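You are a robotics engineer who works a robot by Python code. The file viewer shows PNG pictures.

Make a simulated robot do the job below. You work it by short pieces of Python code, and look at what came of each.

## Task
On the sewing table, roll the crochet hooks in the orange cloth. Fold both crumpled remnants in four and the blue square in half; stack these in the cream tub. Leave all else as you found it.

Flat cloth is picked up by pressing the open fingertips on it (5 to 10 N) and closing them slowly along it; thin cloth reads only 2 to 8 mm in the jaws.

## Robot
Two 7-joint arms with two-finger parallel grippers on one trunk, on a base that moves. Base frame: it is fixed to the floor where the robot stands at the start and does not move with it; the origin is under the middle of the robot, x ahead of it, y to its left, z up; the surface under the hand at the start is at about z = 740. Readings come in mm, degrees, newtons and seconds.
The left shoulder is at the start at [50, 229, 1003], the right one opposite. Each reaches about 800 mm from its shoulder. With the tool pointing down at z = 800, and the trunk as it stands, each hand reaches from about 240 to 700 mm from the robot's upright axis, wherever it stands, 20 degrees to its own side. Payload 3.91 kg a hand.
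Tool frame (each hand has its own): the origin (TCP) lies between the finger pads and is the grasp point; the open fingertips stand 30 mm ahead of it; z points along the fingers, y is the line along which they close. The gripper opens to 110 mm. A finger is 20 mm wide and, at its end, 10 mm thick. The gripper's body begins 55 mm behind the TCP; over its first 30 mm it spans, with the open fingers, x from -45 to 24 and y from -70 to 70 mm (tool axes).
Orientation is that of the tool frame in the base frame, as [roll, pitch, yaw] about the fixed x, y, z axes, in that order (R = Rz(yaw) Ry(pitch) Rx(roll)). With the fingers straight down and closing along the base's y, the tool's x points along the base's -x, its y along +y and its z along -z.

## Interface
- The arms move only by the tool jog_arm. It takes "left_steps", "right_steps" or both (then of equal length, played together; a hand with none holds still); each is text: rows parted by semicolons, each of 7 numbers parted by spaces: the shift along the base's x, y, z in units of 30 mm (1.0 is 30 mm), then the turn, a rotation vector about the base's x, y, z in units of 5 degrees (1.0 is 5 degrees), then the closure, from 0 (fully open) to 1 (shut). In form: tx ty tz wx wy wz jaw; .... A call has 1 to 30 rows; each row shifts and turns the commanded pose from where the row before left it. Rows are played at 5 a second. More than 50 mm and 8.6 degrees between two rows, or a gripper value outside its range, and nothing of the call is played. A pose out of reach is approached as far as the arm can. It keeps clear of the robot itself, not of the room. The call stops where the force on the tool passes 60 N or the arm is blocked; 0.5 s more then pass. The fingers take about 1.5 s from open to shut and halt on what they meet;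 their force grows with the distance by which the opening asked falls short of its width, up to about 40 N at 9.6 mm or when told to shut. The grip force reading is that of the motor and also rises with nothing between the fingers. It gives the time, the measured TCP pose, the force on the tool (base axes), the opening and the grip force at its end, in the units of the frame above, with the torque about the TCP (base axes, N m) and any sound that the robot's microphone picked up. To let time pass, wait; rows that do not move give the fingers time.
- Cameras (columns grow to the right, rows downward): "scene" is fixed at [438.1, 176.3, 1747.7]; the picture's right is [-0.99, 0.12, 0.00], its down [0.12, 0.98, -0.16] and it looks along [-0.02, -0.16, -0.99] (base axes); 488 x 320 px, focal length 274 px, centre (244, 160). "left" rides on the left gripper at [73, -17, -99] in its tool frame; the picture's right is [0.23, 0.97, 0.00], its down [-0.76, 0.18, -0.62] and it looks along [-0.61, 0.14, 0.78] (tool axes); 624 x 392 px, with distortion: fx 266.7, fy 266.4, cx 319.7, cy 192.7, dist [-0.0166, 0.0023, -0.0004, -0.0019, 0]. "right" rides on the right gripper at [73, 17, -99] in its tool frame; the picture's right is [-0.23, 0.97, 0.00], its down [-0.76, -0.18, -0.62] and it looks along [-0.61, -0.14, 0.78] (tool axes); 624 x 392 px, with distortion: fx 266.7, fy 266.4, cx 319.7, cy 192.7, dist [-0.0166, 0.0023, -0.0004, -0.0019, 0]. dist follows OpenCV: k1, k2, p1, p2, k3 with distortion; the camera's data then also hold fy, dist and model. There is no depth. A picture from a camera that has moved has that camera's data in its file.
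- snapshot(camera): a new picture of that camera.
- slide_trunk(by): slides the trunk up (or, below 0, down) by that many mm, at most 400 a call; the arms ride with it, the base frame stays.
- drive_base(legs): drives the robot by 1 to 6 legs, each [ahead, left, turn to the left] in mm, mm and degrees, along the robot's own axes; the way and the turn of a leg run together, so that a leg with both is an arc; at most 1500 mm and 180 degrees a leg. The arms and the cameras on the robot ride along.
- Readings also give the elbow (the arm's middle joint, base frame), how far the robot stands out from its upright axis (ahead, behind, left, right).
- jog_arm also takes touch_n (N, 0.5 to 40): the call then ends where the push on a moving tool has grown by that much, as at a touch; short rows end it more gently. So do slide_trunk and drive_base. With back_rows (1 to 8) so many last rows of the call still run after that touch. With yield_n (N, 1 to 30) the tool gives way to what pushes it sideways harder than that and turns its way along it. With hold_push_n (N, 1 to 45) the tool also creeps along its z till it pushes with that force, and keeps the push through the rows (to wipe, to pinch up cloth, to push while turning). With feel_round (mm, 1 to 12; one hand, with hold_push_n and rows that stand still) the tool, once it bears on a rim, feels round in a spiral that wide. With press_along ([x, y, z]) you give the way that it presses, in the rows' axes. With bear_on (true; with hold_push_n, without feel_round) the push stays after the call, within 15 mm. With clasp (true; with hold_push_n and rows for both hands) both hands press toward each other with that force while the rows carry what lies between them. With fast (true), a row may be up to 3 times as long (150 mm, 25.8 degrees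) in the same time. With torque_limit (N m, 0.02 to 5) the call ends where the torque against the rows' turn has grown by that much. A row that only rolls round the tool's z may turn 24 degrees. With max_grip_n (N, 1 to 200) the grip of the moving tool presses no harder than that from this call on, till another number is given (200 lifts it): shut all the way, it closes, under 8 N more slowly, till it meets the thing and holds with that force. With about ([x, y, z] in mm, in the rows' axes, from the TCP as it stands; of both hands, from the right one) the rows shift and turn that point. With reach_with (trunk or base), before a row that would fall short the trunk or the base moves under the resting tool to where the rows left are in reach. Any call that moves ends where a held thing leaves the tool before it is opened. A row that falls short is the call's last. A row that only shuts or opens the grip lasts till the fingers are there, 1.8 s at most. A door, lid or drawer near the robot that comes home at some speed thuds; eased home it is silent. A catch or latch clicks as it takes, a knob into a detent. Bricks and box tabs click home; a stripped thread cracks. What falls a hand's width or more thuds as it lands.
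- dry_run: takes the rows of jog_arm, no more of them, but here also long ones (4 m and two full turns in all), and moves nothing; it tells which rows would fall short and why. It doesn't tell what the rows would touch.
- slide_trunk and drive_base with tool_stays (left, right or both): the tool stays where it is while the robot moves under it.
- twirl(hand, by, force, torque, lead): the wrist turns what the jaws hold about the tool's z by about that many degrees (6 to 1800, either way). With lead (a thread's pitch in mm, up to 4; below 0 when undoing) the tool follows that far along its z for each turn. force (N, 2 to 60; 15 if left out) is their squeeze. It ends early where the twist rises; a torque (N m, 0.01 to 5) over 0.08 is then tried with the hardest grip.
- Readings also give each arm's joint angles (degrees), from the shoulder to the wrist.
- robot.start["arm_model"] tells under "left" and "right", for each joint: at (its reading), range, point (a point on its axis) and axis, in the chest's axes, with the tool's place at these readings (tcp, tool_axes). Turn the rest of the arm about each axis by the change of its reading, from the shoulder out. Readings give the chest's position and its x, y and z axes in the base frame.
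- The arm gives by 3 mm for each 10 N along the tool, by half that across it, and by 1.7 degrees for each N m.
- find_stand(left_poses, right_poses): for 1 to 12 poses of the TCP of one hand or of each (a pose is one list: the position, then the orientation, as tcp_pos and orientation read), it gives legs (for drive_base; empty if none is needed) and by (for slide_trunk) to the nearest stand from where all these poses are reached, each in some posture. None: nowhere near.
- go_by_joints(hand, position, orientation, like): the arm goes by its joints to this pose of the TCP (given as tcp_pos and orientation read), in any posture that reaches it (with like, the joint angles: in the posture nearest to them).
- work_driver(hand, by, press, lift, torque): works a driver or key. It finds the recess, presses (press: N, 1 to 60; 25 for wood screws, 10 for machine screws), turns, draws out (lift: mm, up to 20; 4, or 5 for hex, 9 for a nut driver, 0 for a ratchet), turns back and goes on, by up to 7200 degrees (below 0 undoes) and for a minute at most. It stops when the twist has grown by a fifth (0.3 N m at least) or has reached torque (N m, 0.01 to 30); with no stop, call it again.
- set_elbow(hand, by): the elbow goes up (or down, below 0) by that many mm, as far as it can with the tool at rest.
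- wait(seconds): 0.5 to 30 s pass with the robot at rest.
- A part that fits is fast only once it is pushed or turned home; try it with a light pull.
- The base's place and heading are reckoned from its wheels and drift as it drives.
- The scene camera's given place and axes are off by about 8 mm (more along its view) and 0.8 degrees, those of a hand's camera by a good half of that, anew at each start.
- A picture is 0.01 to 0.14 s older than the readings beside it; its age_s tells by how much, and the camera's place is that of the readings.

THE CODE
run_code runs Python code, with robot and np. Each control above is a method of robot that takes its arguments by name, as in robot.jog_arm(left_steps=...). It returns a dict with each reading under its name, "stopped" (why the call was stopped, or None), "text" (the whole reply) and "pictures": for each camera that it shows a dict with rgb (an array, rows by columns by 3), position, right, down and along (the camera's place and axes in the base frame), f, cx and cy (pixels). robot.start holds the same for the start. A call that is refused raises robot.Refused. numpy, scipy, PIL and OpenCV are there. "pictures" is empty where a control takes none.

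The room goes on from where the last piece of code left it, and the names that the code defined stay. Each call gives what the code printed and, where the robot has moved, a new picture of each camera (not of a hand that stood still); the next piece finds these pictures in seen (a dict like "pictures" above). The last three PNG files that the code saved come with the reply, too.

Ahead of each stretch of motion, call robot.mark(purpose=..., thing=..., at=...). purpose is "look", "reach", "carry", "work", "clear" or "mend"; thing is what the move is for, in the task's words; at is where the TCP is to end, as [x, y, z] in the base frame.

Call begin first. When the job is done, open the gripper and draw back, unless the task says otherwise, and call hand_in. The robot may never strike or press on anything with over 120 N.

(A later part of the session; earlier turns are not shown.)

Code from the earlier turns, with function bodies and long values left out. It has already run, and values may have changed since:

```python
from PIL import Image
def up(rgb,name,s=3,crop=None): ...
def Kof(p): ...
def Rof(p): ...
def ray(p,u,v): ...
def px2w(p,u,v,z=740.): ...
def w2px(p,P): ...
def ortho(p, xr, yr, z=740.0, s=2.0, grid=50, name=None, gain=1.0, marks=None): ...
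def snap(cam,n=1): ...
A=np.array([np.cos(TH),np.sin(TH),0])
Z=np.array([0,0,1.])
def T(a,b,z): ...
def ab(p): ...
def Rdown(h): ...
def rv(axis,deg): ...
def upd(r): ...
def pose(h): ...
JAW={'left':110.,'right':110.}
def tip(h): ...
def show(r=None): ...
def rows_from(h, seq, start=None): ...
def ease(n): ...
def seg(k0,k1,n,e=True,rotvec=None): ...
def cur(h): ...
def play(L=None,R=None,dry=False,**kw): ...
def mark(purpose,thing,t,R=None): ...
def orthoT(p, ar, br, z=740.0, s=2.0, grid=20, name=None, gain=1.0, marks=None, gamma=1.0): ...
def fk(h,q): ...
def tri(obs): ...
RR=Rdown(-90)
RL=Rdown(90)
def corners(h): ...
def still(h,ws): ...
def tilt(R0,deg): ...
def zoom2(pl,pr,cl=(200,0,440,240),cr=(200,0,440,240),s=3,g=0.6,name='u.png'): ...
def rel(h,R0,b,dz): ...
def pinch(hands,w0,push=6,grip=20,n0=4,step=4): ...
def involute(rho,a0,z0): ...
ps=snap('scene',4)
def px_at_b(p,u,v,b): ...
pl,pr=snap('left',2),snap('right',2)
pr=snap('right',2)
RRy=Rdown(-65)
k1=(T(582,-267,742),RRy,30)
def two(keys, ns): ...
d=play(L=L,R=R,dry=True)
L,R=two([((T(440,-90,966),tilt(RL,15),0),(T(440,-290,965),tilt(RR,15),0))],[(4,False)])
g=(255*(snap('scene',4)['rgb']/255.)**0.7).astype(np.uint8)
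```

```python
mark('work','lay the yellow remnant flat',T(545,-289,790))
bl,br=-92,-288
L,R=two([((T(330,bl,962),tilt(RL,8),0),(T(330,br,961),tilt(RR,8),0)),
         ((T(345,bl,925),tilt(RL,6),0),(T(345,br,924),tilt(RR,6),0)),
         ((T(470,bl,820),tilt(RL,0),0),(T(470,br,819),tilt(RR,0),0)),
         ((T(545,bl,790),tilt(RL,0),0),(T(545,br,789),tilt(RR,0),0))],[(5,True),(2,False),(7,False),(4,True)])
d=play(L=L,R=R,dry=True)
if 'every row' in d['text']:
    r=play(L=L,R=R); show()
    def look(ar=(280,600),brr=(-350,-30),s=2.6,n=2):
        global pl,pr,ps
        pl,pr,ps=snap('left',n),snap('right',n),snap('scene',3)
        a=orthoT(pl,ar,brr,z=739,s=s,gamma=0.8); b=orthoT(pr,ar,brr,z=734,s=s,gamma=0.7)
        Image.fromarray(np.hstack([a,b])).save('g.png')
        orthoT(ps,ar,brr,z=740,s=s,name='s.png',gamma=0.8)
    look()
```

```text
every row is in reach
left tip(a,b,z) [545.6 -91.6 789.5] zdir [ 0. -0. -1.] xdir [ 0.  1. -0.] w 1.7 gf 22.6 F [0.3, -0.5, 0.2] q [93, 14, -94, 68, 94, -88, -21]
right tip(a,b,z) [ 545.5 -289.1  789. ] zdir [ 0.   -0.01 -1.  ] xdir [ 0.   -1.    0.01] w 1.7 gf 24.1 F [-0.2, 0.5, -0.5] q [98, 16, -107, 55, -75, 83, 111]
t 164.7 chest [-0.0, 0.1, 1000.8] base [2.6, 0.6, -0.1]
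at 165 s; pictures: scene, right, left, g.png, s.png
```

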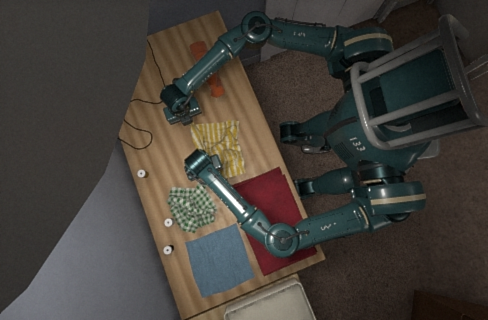

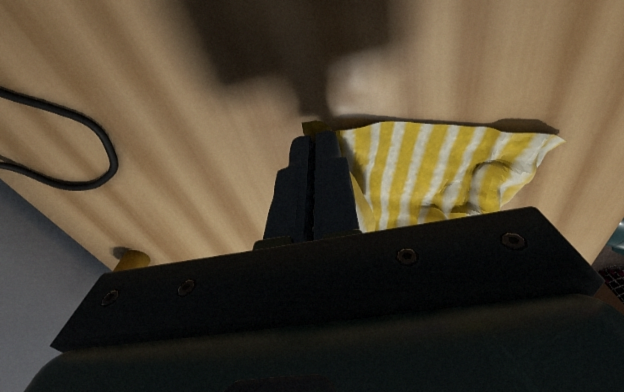

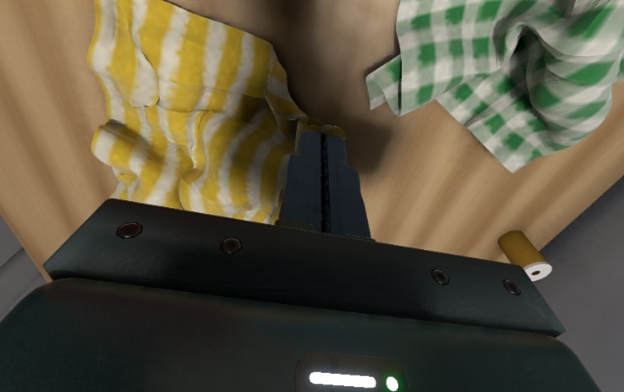

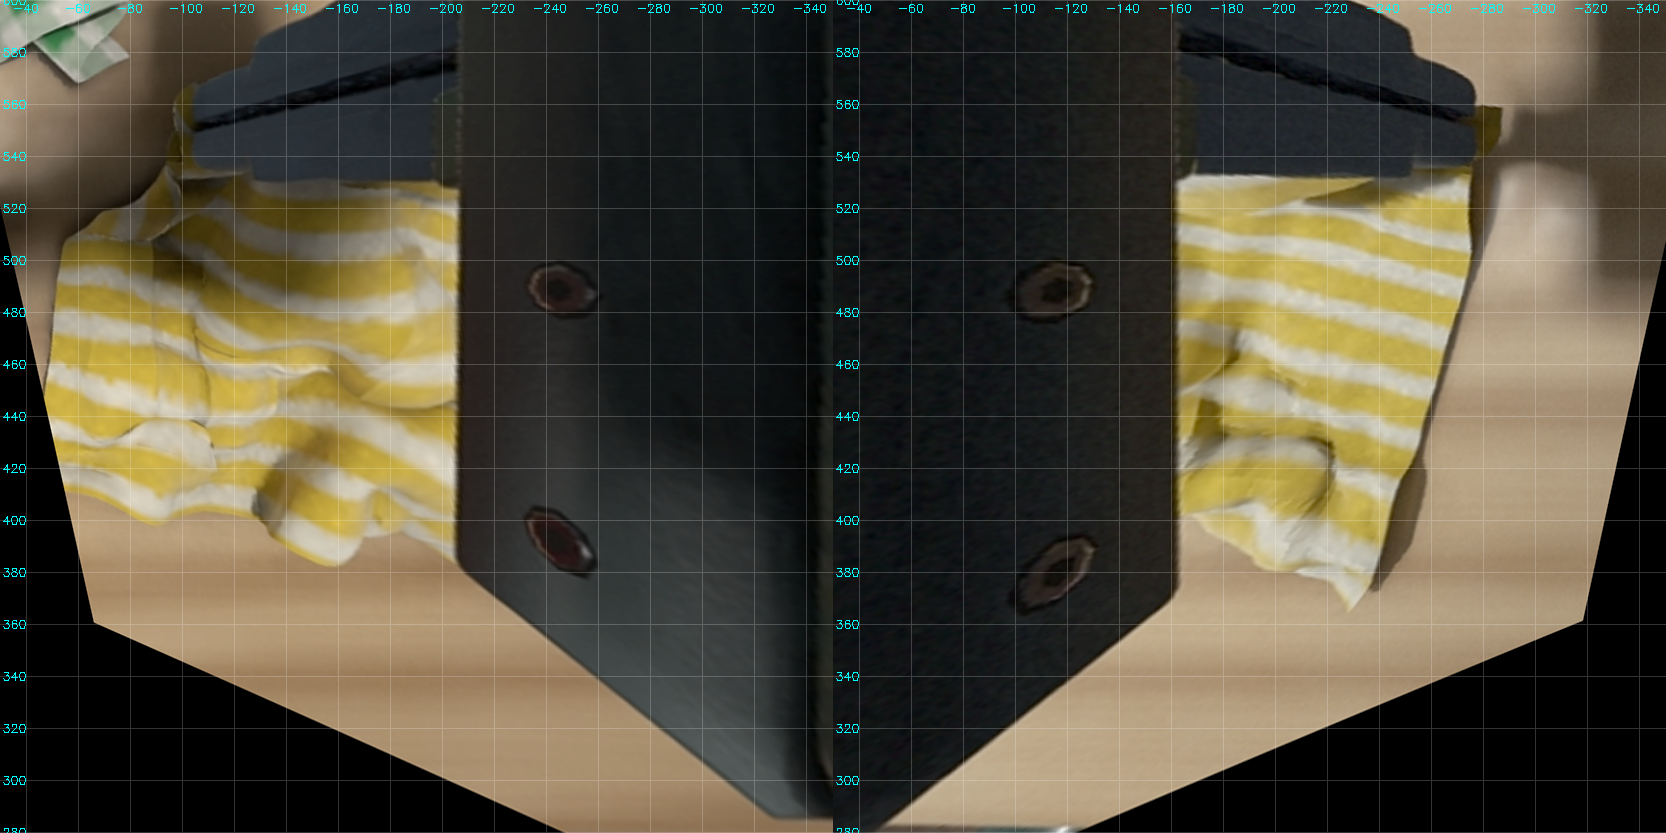

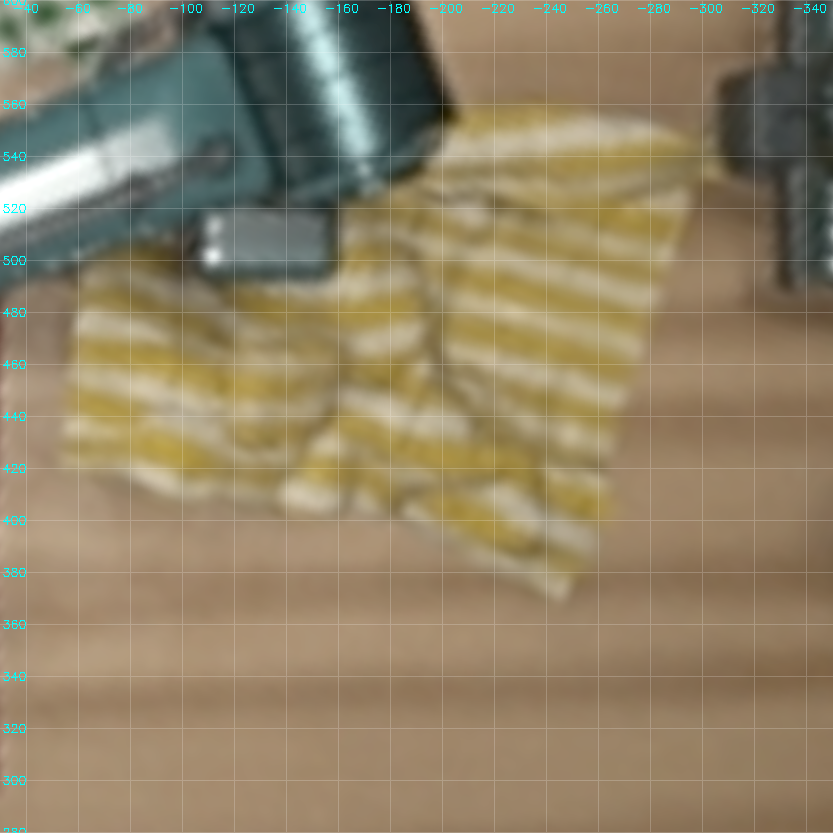

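```python
L,R=two([((T(562,bl,744),RL,0),(T(556,br,741),tilt(RR,2),0))],[(4,True)])
r=play(L=L,R=R)
mark('reach','near left corner of the yellow remnant',T(425,-68,739))
R=[(T(564,br,741.5),tilt(RR,4),18),(T(574,br,741.5),tilt(RR,6),22),(T(585,br,741),tilt(RR,8),22),(T(596,br,741),tilt(RR,10),22),(T(606,br,743),tilt(RR,12),22),(T(606,br,770),tilt(RR,12),20)]
R+=seg(R[-1],(T(470,-265,810),tilt(RR,10),8),5,e=False)
R+=seg(R[-1],(T(400,-200,815),tilt(RR,10),0),4)
d=play(R=R,dry=True)
if 'every row' in d['text']:
    r=play(R=R); show(); look((280,620),(-350,-10),2.5)
```

```text
every row is in reach
left tip(a,b,z) [562.4 -92.  745. ] zdir [-0.01  0.   -1.  ] xdir [0. 1. 0.] w 1.7 gf 23.0 F [0.4, 0.0, 0.6] q [90, 12, -97, 61, 93, -84, -26]
right tip(a,b,z) [ 399.4 -200.4  815. ] zdir [ 0.17  0.   -0.98] xdir [-0.01 -1.   -0.01] w 0.0 gf 29.9 F [0.0, 0.5, -0.1] q [111, 32, -109, 112, -85, 72, 152]
t 169.5 chest [0.0, -0.3, 1000.7] base [2.6, 0.6, -0.1]
at 169 s; pictures: scene, right, left, g.png, s.png
```

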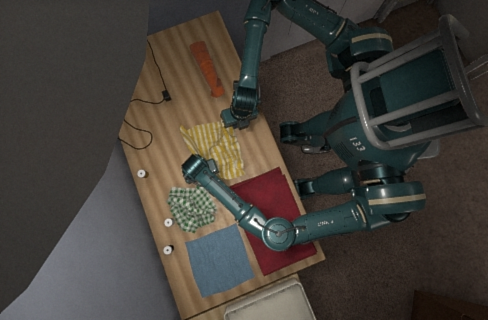

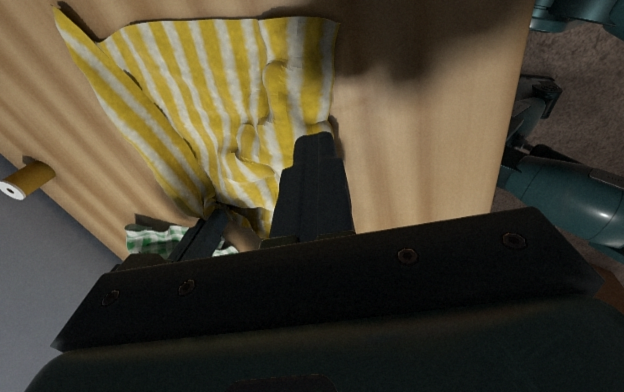

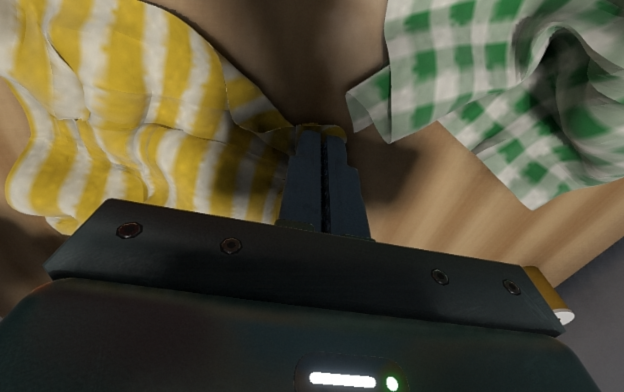

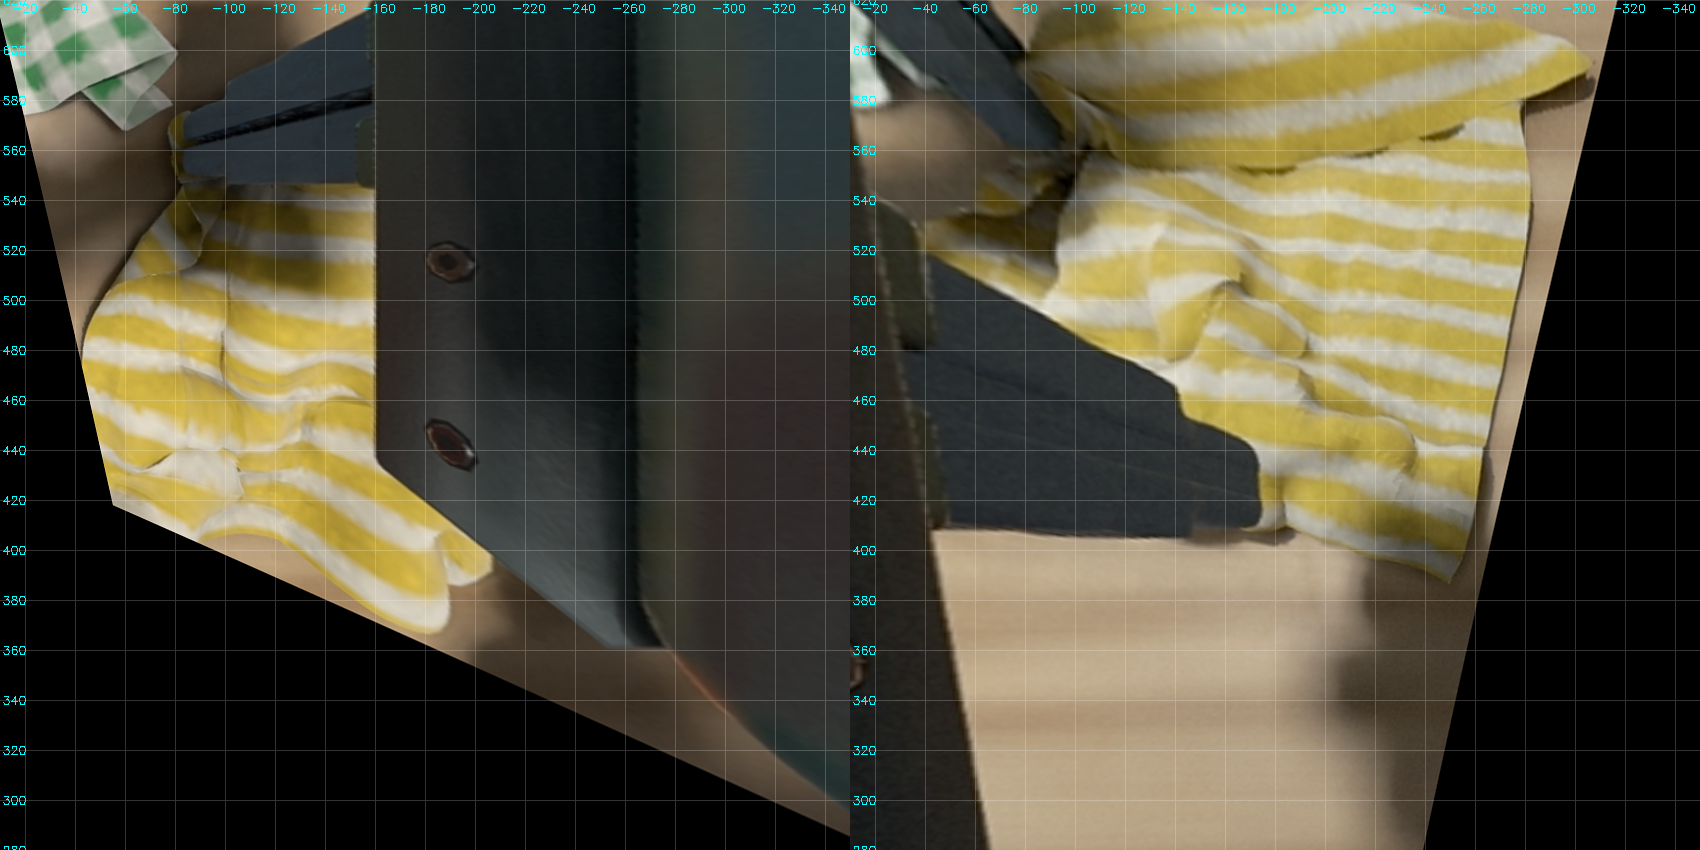

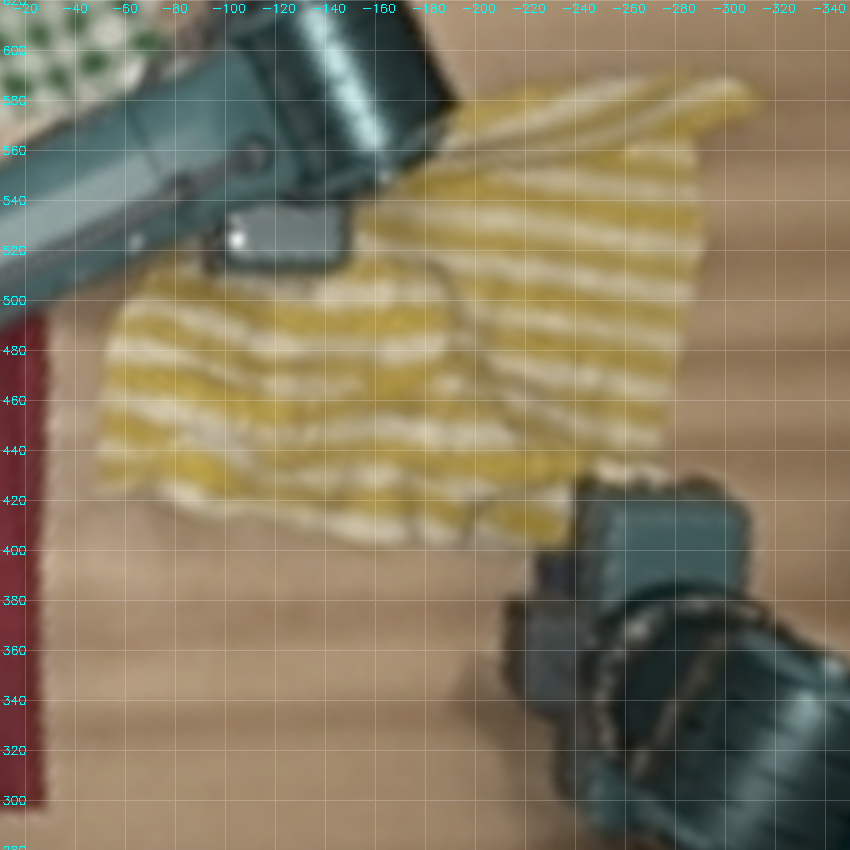

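```python
Rs=tilt(Rdown(-70),8)
k1=(T(440,-62,775),Rs,0); k2=(T(440,-57,742),Rs,0)
R=seg(cur('right'),k1,5)+seg(k1,k2,3)
d=play(R=R,dry=True)
def drag(h,da,db,n,push=3,w=None):
    w=JAW[h] if w is None else w
    dv=T(da,db,0)/n/30; c=np.clip(1-w/110,0,1)
    rows='; '.join('%.4f %.4f 0 0 0 0 %.4f'%(dv[0],dv[1],c) for i in range(n))
    return upd(robot.jog_arm(**{h+'_steps':rows},hold_push_n=push))
def press(hands,push=3,n=4):
    return upd(robot.jog_arm(**{h+'_steps':still(h,[JAW[h]]*n) for h in hands},hold_push_n=push))
if 'every row' in d['text']:
    r=play(R=R); r=press(['right'],3); show(r)
    mark('work','pull the pleats out of the yellow remnant',T(385,-68,739))
    r=drag('right',-55,-11,6); show(r); look((280,620),(-350,-10),2.5)
```

```text
every row is in reach
left tip(a,b,z) [562.3 -91.9 745. ] zdir [-0.01  0.   -1.  ] xdir [0. 1. 0.] w 1.7 gf 22.3 F [0.4, 0.0, 0.5] q [90, 12, -97, 61, 93, -84, -26]
right tip(a,b,z) [441.5 -56.8 738.3] zdir [ 0.14  0.   -0.99] xdir [ 0.34 -0.94  0.05] w 0.0 gf 29.4 F [-0.2, 0.1, 1.3] q [99, 4, -108, 90, -88, 69, 140]
t 172.6 chest [-0.1, -0.2, 1000.8] base [2.6, 0.6, -0.1]
left tip(a,b,z) [561.8 -91.8 744.8] zdir [-0.01  0.   -1.  ] xdir [0. 1. 0.] w 1.7 gf 22.8 F [-0.9, -0.2, 0.2] q [90, 12, -96, 61, 93, -84, -26]
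right tip(a,b,z) [387.1 -67.7 738.2] zdir [ 0.14 -0.   -0.99] xdir [ 0.34 -0.94  0.05] w 0.0 gf 29.4 F [2.5, 1.2, 6.1] q [101, 8, -110, 104, -91, 69, 150]
t 174.2 chest [-0.2, -0.2, 1000.7] base [2.6, 0.6, -0.1]
at 175 s; pictures: scene, right, g.png, s.png
```

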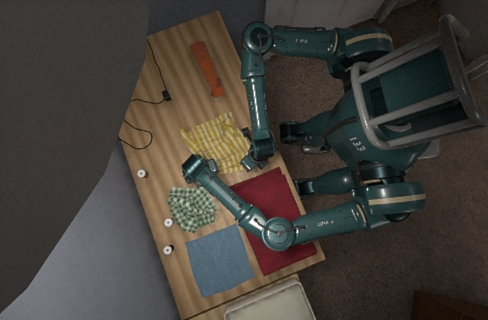

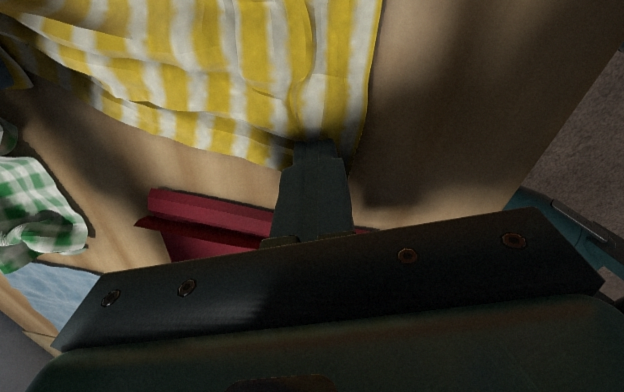

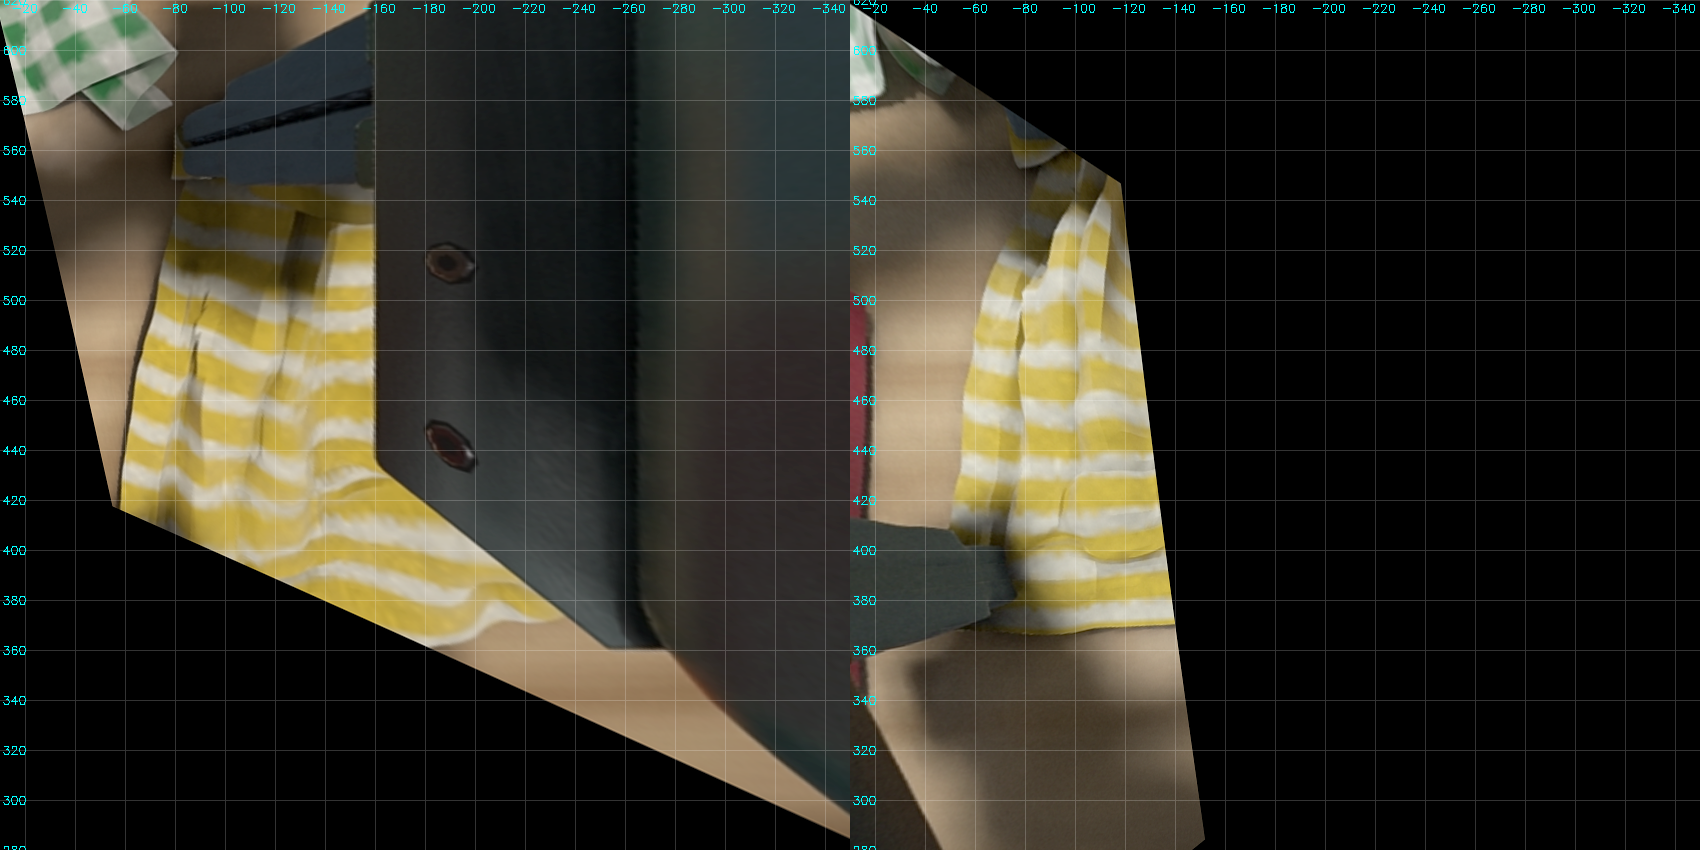

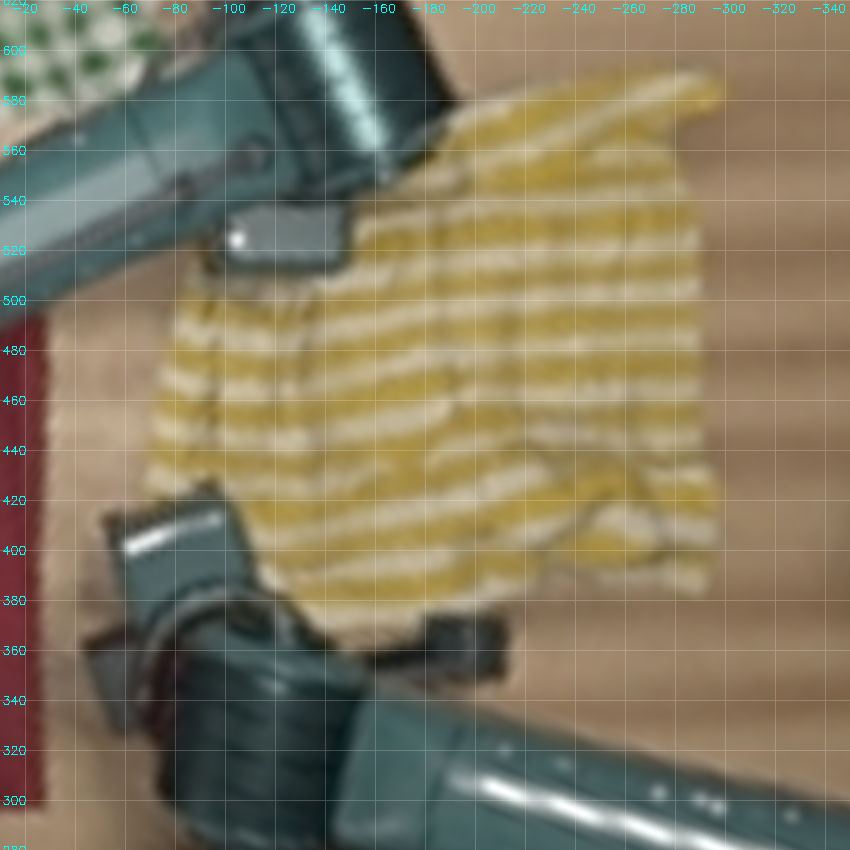

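```python
mark('work','pull the near right corner of the yellow remnant smooth',T(372,-296,739))
k0=cur('right'); k1=(T(392,-70,760),Rs,0); k2=(T(385,-255,775),Rs,0)
r=play(R=[(k0[0]+5*A+5*Z,Rs,0),k1]+seg(k1,k2,6)); show(); look((300,620),(-350,-10),2.5)
```

```text
left tip(a,b,z) [562.4 -91.8 744.8] zdir [-0.01  0.   -1.  ] xdir [0. 1. 0.] w 1.7 gf 23.3 F [0.0, -0.1, 0.5] q [90, 12, -96, 61, 93, -84, -26]
right tip(a,b,z) [ 383.8 -255.3  771.7] zdir [ 0.13 -0.   -0.99] xdir [ 0.34 -0.94  0.05] w 0.0 gf 29.6 F [-0.3, 0.6, -0.4] q [107, 41, -113, 114, -89, 70, 126]
t 176.7 chest [0.0, -0.1, 1000.4] base [2.6, 0.6, -0.1]
at 177 s; pictures: scene, right, g.png, s.png
```

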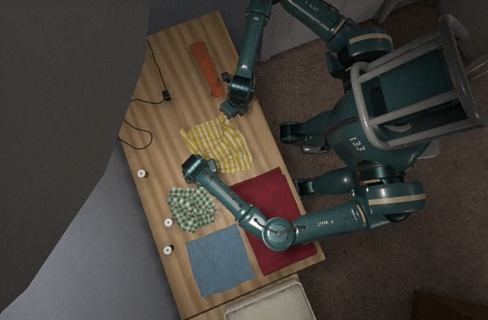

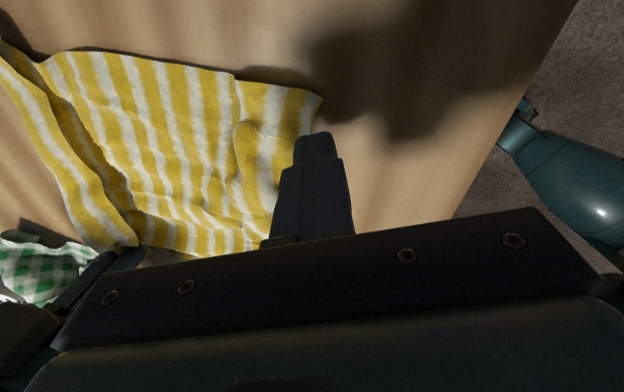

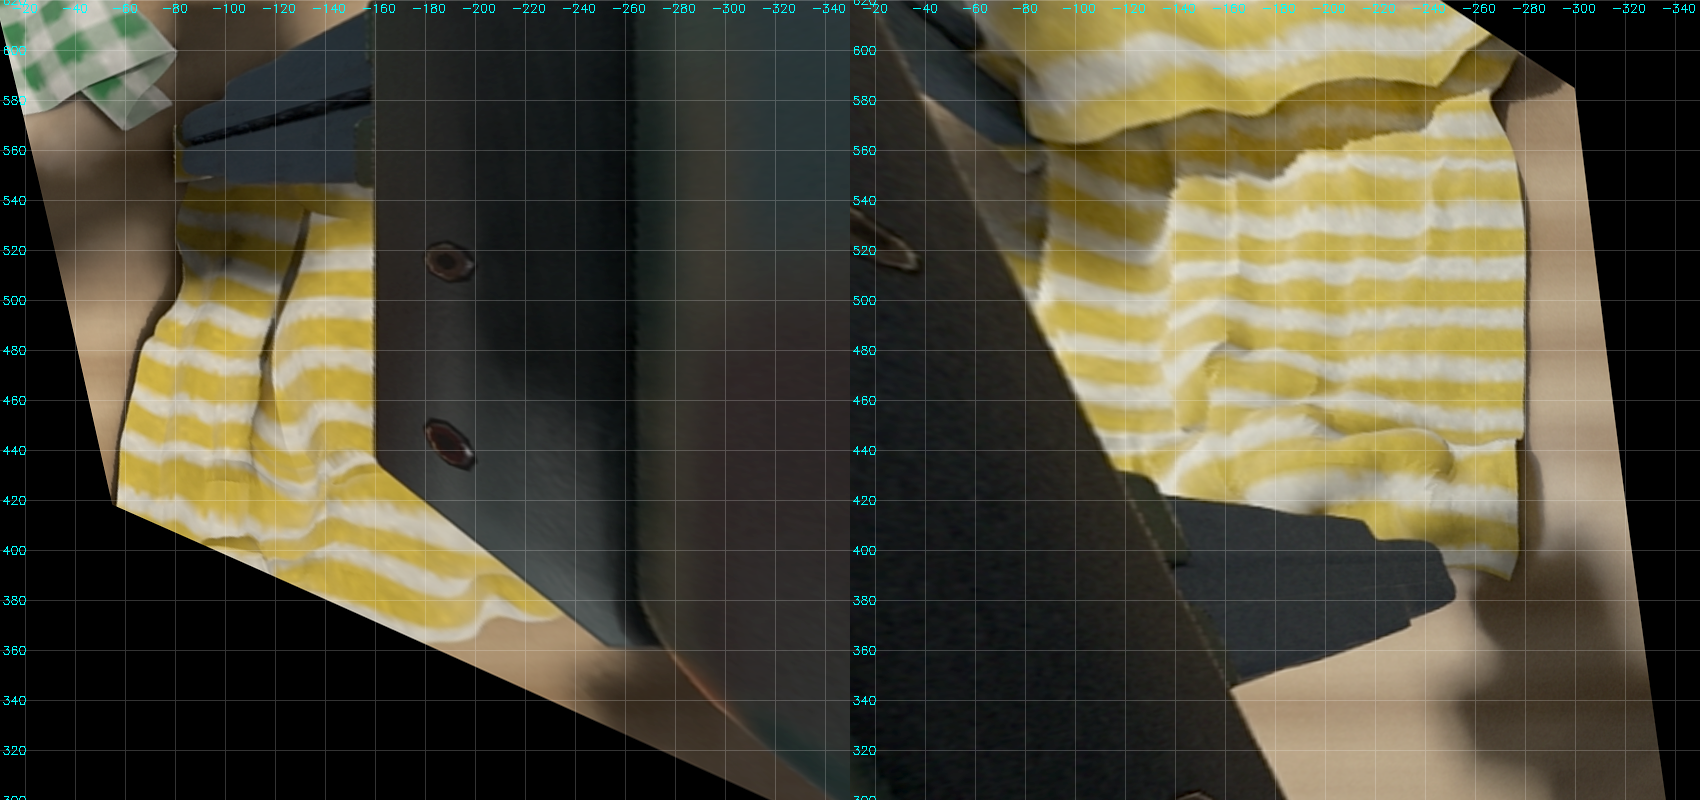

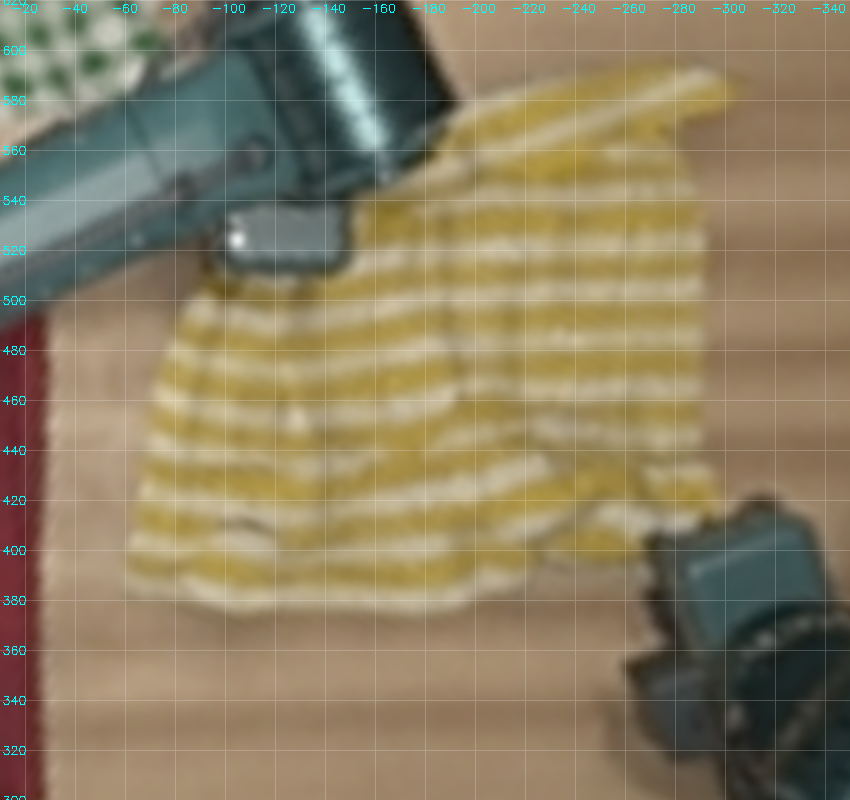

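```python
k1=(T(402,-264,743),Rs,0)
r=play(R=seg(cur('right'),k1,3)); r=press(['right'],3); show(r)
r=drag('right',-28,-20,5); show(r); look((300,620),(-350,-10),2.5)
```

```text
left tip(a,b,z) [562.3 -91.9 744.6] zdir [-0.01  0.   -1.  ] xdir [0. 1. 0.] w 1.7 gf 23.2 F [-0.1, -0.1, 0.5] q [90, 12, -97, 61, 93, -84, -26]
right tip(a,b,z) [ 403.  -263.6  738.2] zdir [ 0.14  0.   -0.99] xdir [ 0.34 -0.94  0.05] w 0.0 gf 29.5 F [0.2, 0.5, 0.6] q [103, 39, -114, 109, -92, 67, 124]
t 178.8 chest [0.0, -0.2, 1000.4] base [2.6, 0.6, -0.1]
left tip(a,b,z) [562.2 -91.6 744.7] zdir [-0.01  0.   -1.  ] xdir [0. 1. 0.] w 1.7 gf 22.8 F [-0.1, -0.1, 0.5] q [90, 12, -97, 61, 93, -84, -26]
right tip(a,b,z) [ 375.5 -282.7  738.3] zdir [ 0.15  0.01 -0.99] xdir [ 0.34 -0.94  0.05] w 0.0 gf 29.6 F [0.7, 1.9, 4.5] q [104, 46, -115, 115, -94, 67, 124]
t 180.2 chest [-0.3, -0.1, 1000.4] base [2.6, 0.6, -0.1]
at 181 s; pictures: scene, right, g.png, s.png
```

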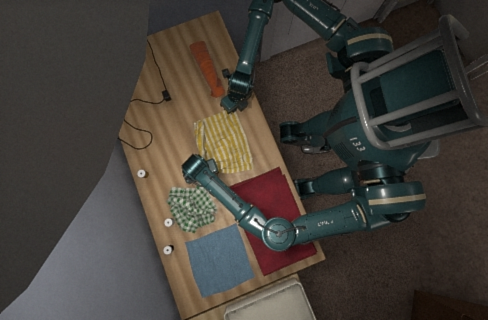

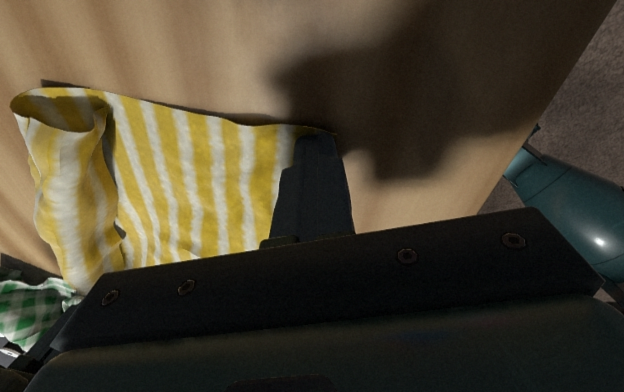

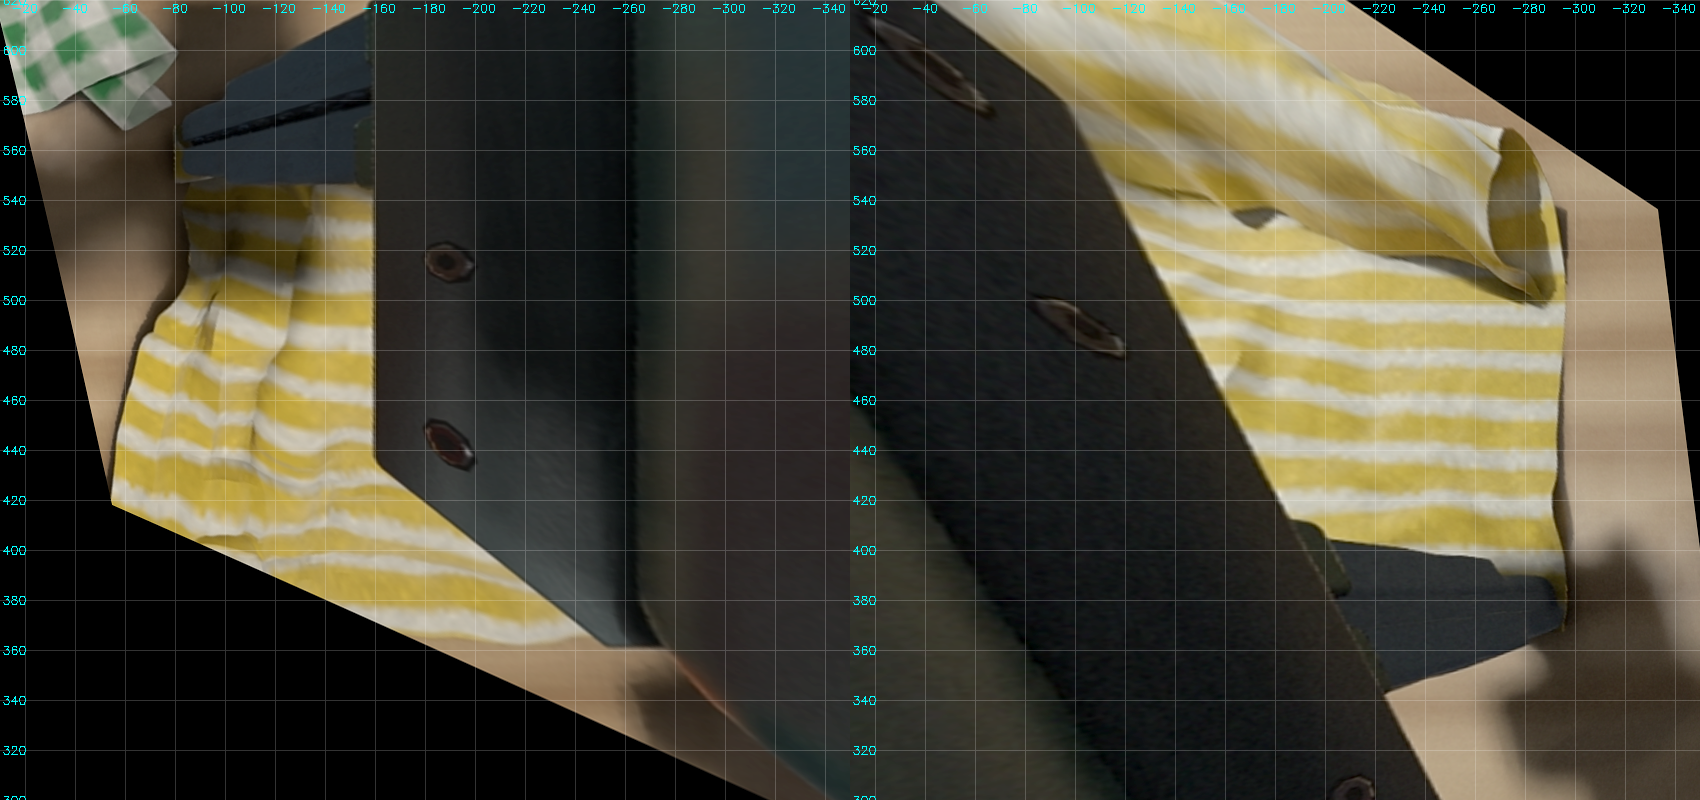

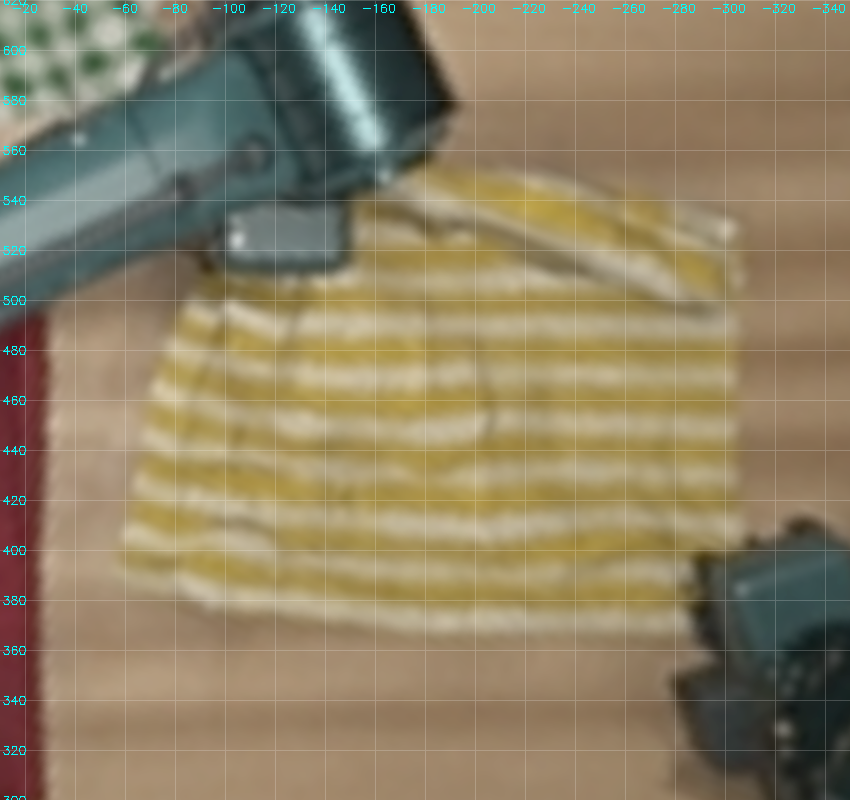

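```python
R6=pr
mark('reach','far right corner of the yellow remnant',T(515,-280,746))
k0=cur('right'); k1=(T(385,-284,765),Rs,6); k2=(T(490,-284,792),RR,36)
r=play(R=[(k0[0]+1*A+6*Z,Rs,0),k1]+seg(k1,k2,5)); show(); look((340,600),(-340,-30),2.6)
zoom2(R6,pr,(0,60,200,260),(160,20,360,220),s=4,g=0.7)
```

```text
left tip(a,b,z) [562.2 -91.9 744.8] zdir [-0.01  0.   -1.  ] xdir [0. 1. 0.] w 1.7 gf 22.8 F [0.1, -0.1, 0.5] q [90, 12, -96, 61, 93, -84, -26]
right tip(a,b,z) [ 489.6 -283.8  789.5] zdir [-0.01 -0.   -1.  ] xdir [ 0. -1.  0.] w 35.7 gf 0.1 F [-0.1, 0.4, -0.5] q [102, 26, -108, 76, -76, 81, 122]
t 182.6 chest [-0.1, -0.2, 1000.4] base [2.6, 0.6, -0.1]
at 183 s; pictures: scene, right, g.png, s.png, u.png
```

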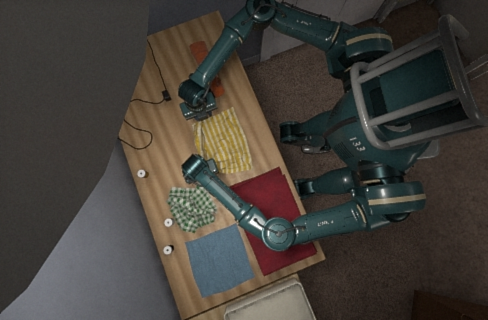

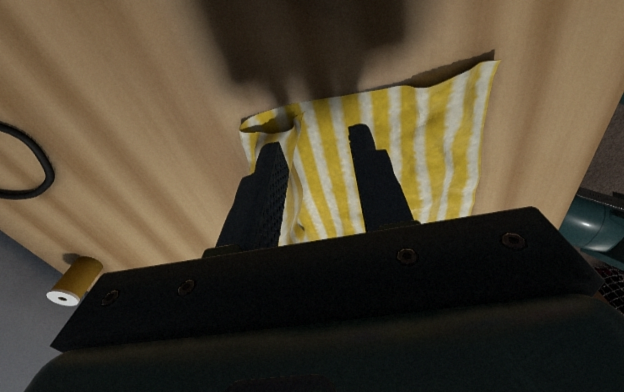

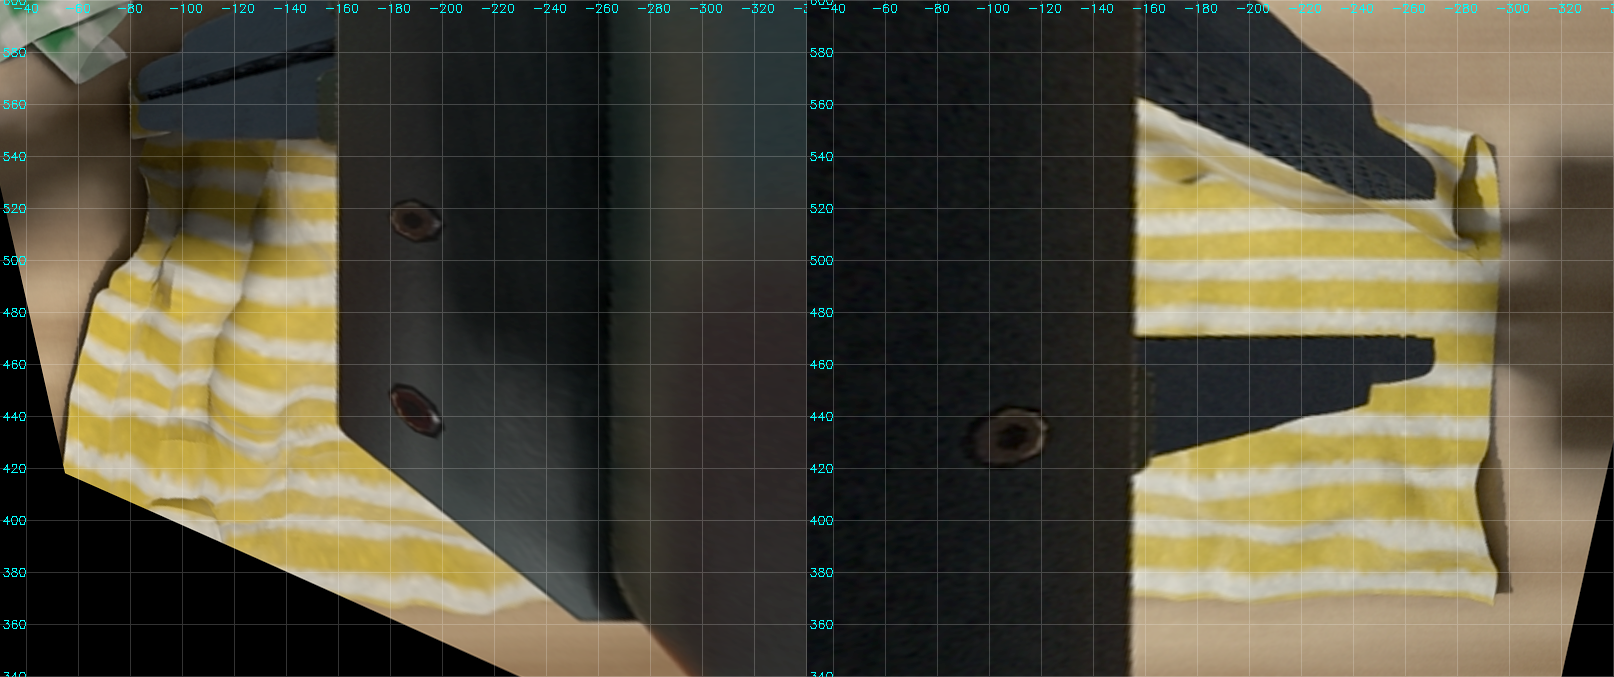

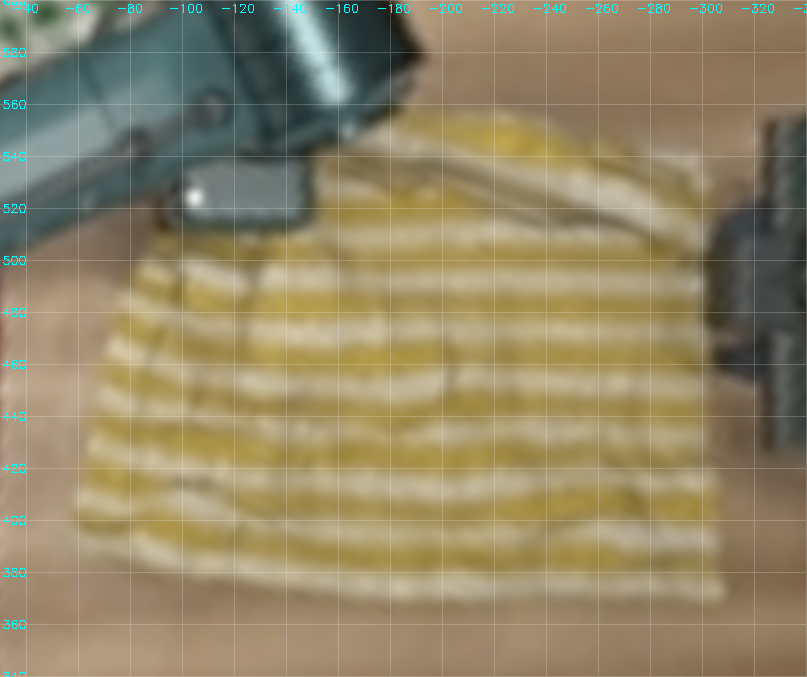

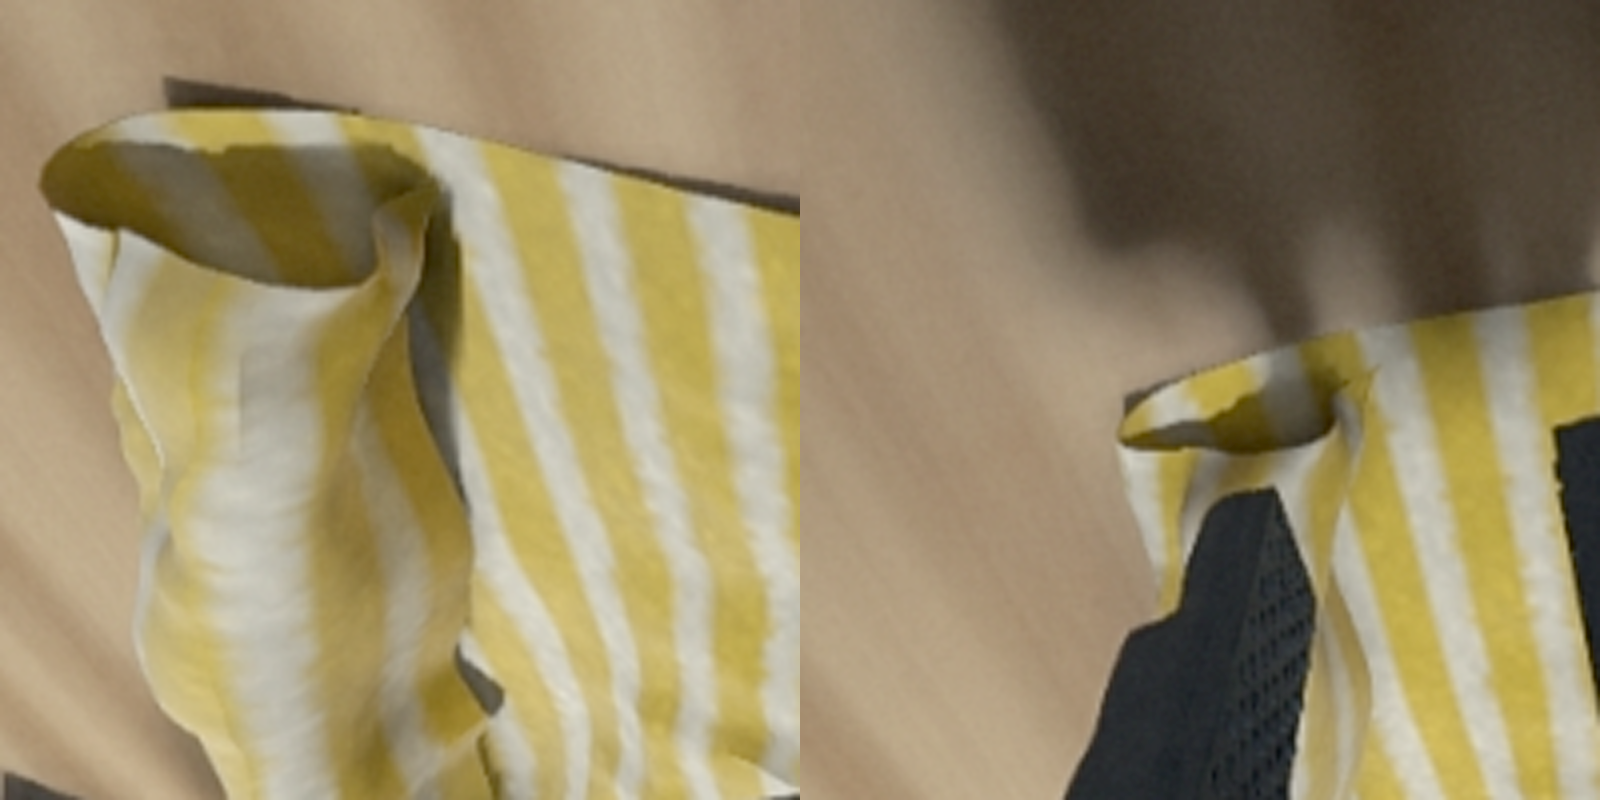

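```python
k1=(T(512,-273,765),RR,32); k2=(T(513,-273,741),RR,30)
R=seg(cur('right'),k1,2)+seg(k1,k2,3)
R+=[(T(513.5,-273,741),RR,25),(T(514,-273,741),RR,20),(T(514.5,-273,741),RR,15),(T(515,-273,741),RR,10),(T(515,-273,741),RR,0)]
r=play(R=R,max_grip_n=25); show()
zoom2(snap('left'),snap('right'),(220,40,440,240),(200,40,420,240),s=3.5,g=0.7)
```

```text
left tip(a,b,z) [562.3 -91.9 744.6] zdir [-0.01  0.   -1.  ] xdir [0. 1. 0.] w 1.7 gf 22.3 F [0.1, -0.4, 0.3] q [90, 12, -96, 61, 93, -84, -26]
right tip(a,b,z) [ 515.  -273.7  740.9] zdir [ 0. -0. -1.] xdir [-0.01 -1.    0.  ] w 8.4 gf 21.7 F [-0.1, 0.4, -0.2] q [96, 20, -109, 68, -78, 76, 120]
t 199.8 chest [0.0, -0.2, 1000.4] base [2.6, 0.6, -0.1]
at 200 s; pictures: scene, right, u.png
```

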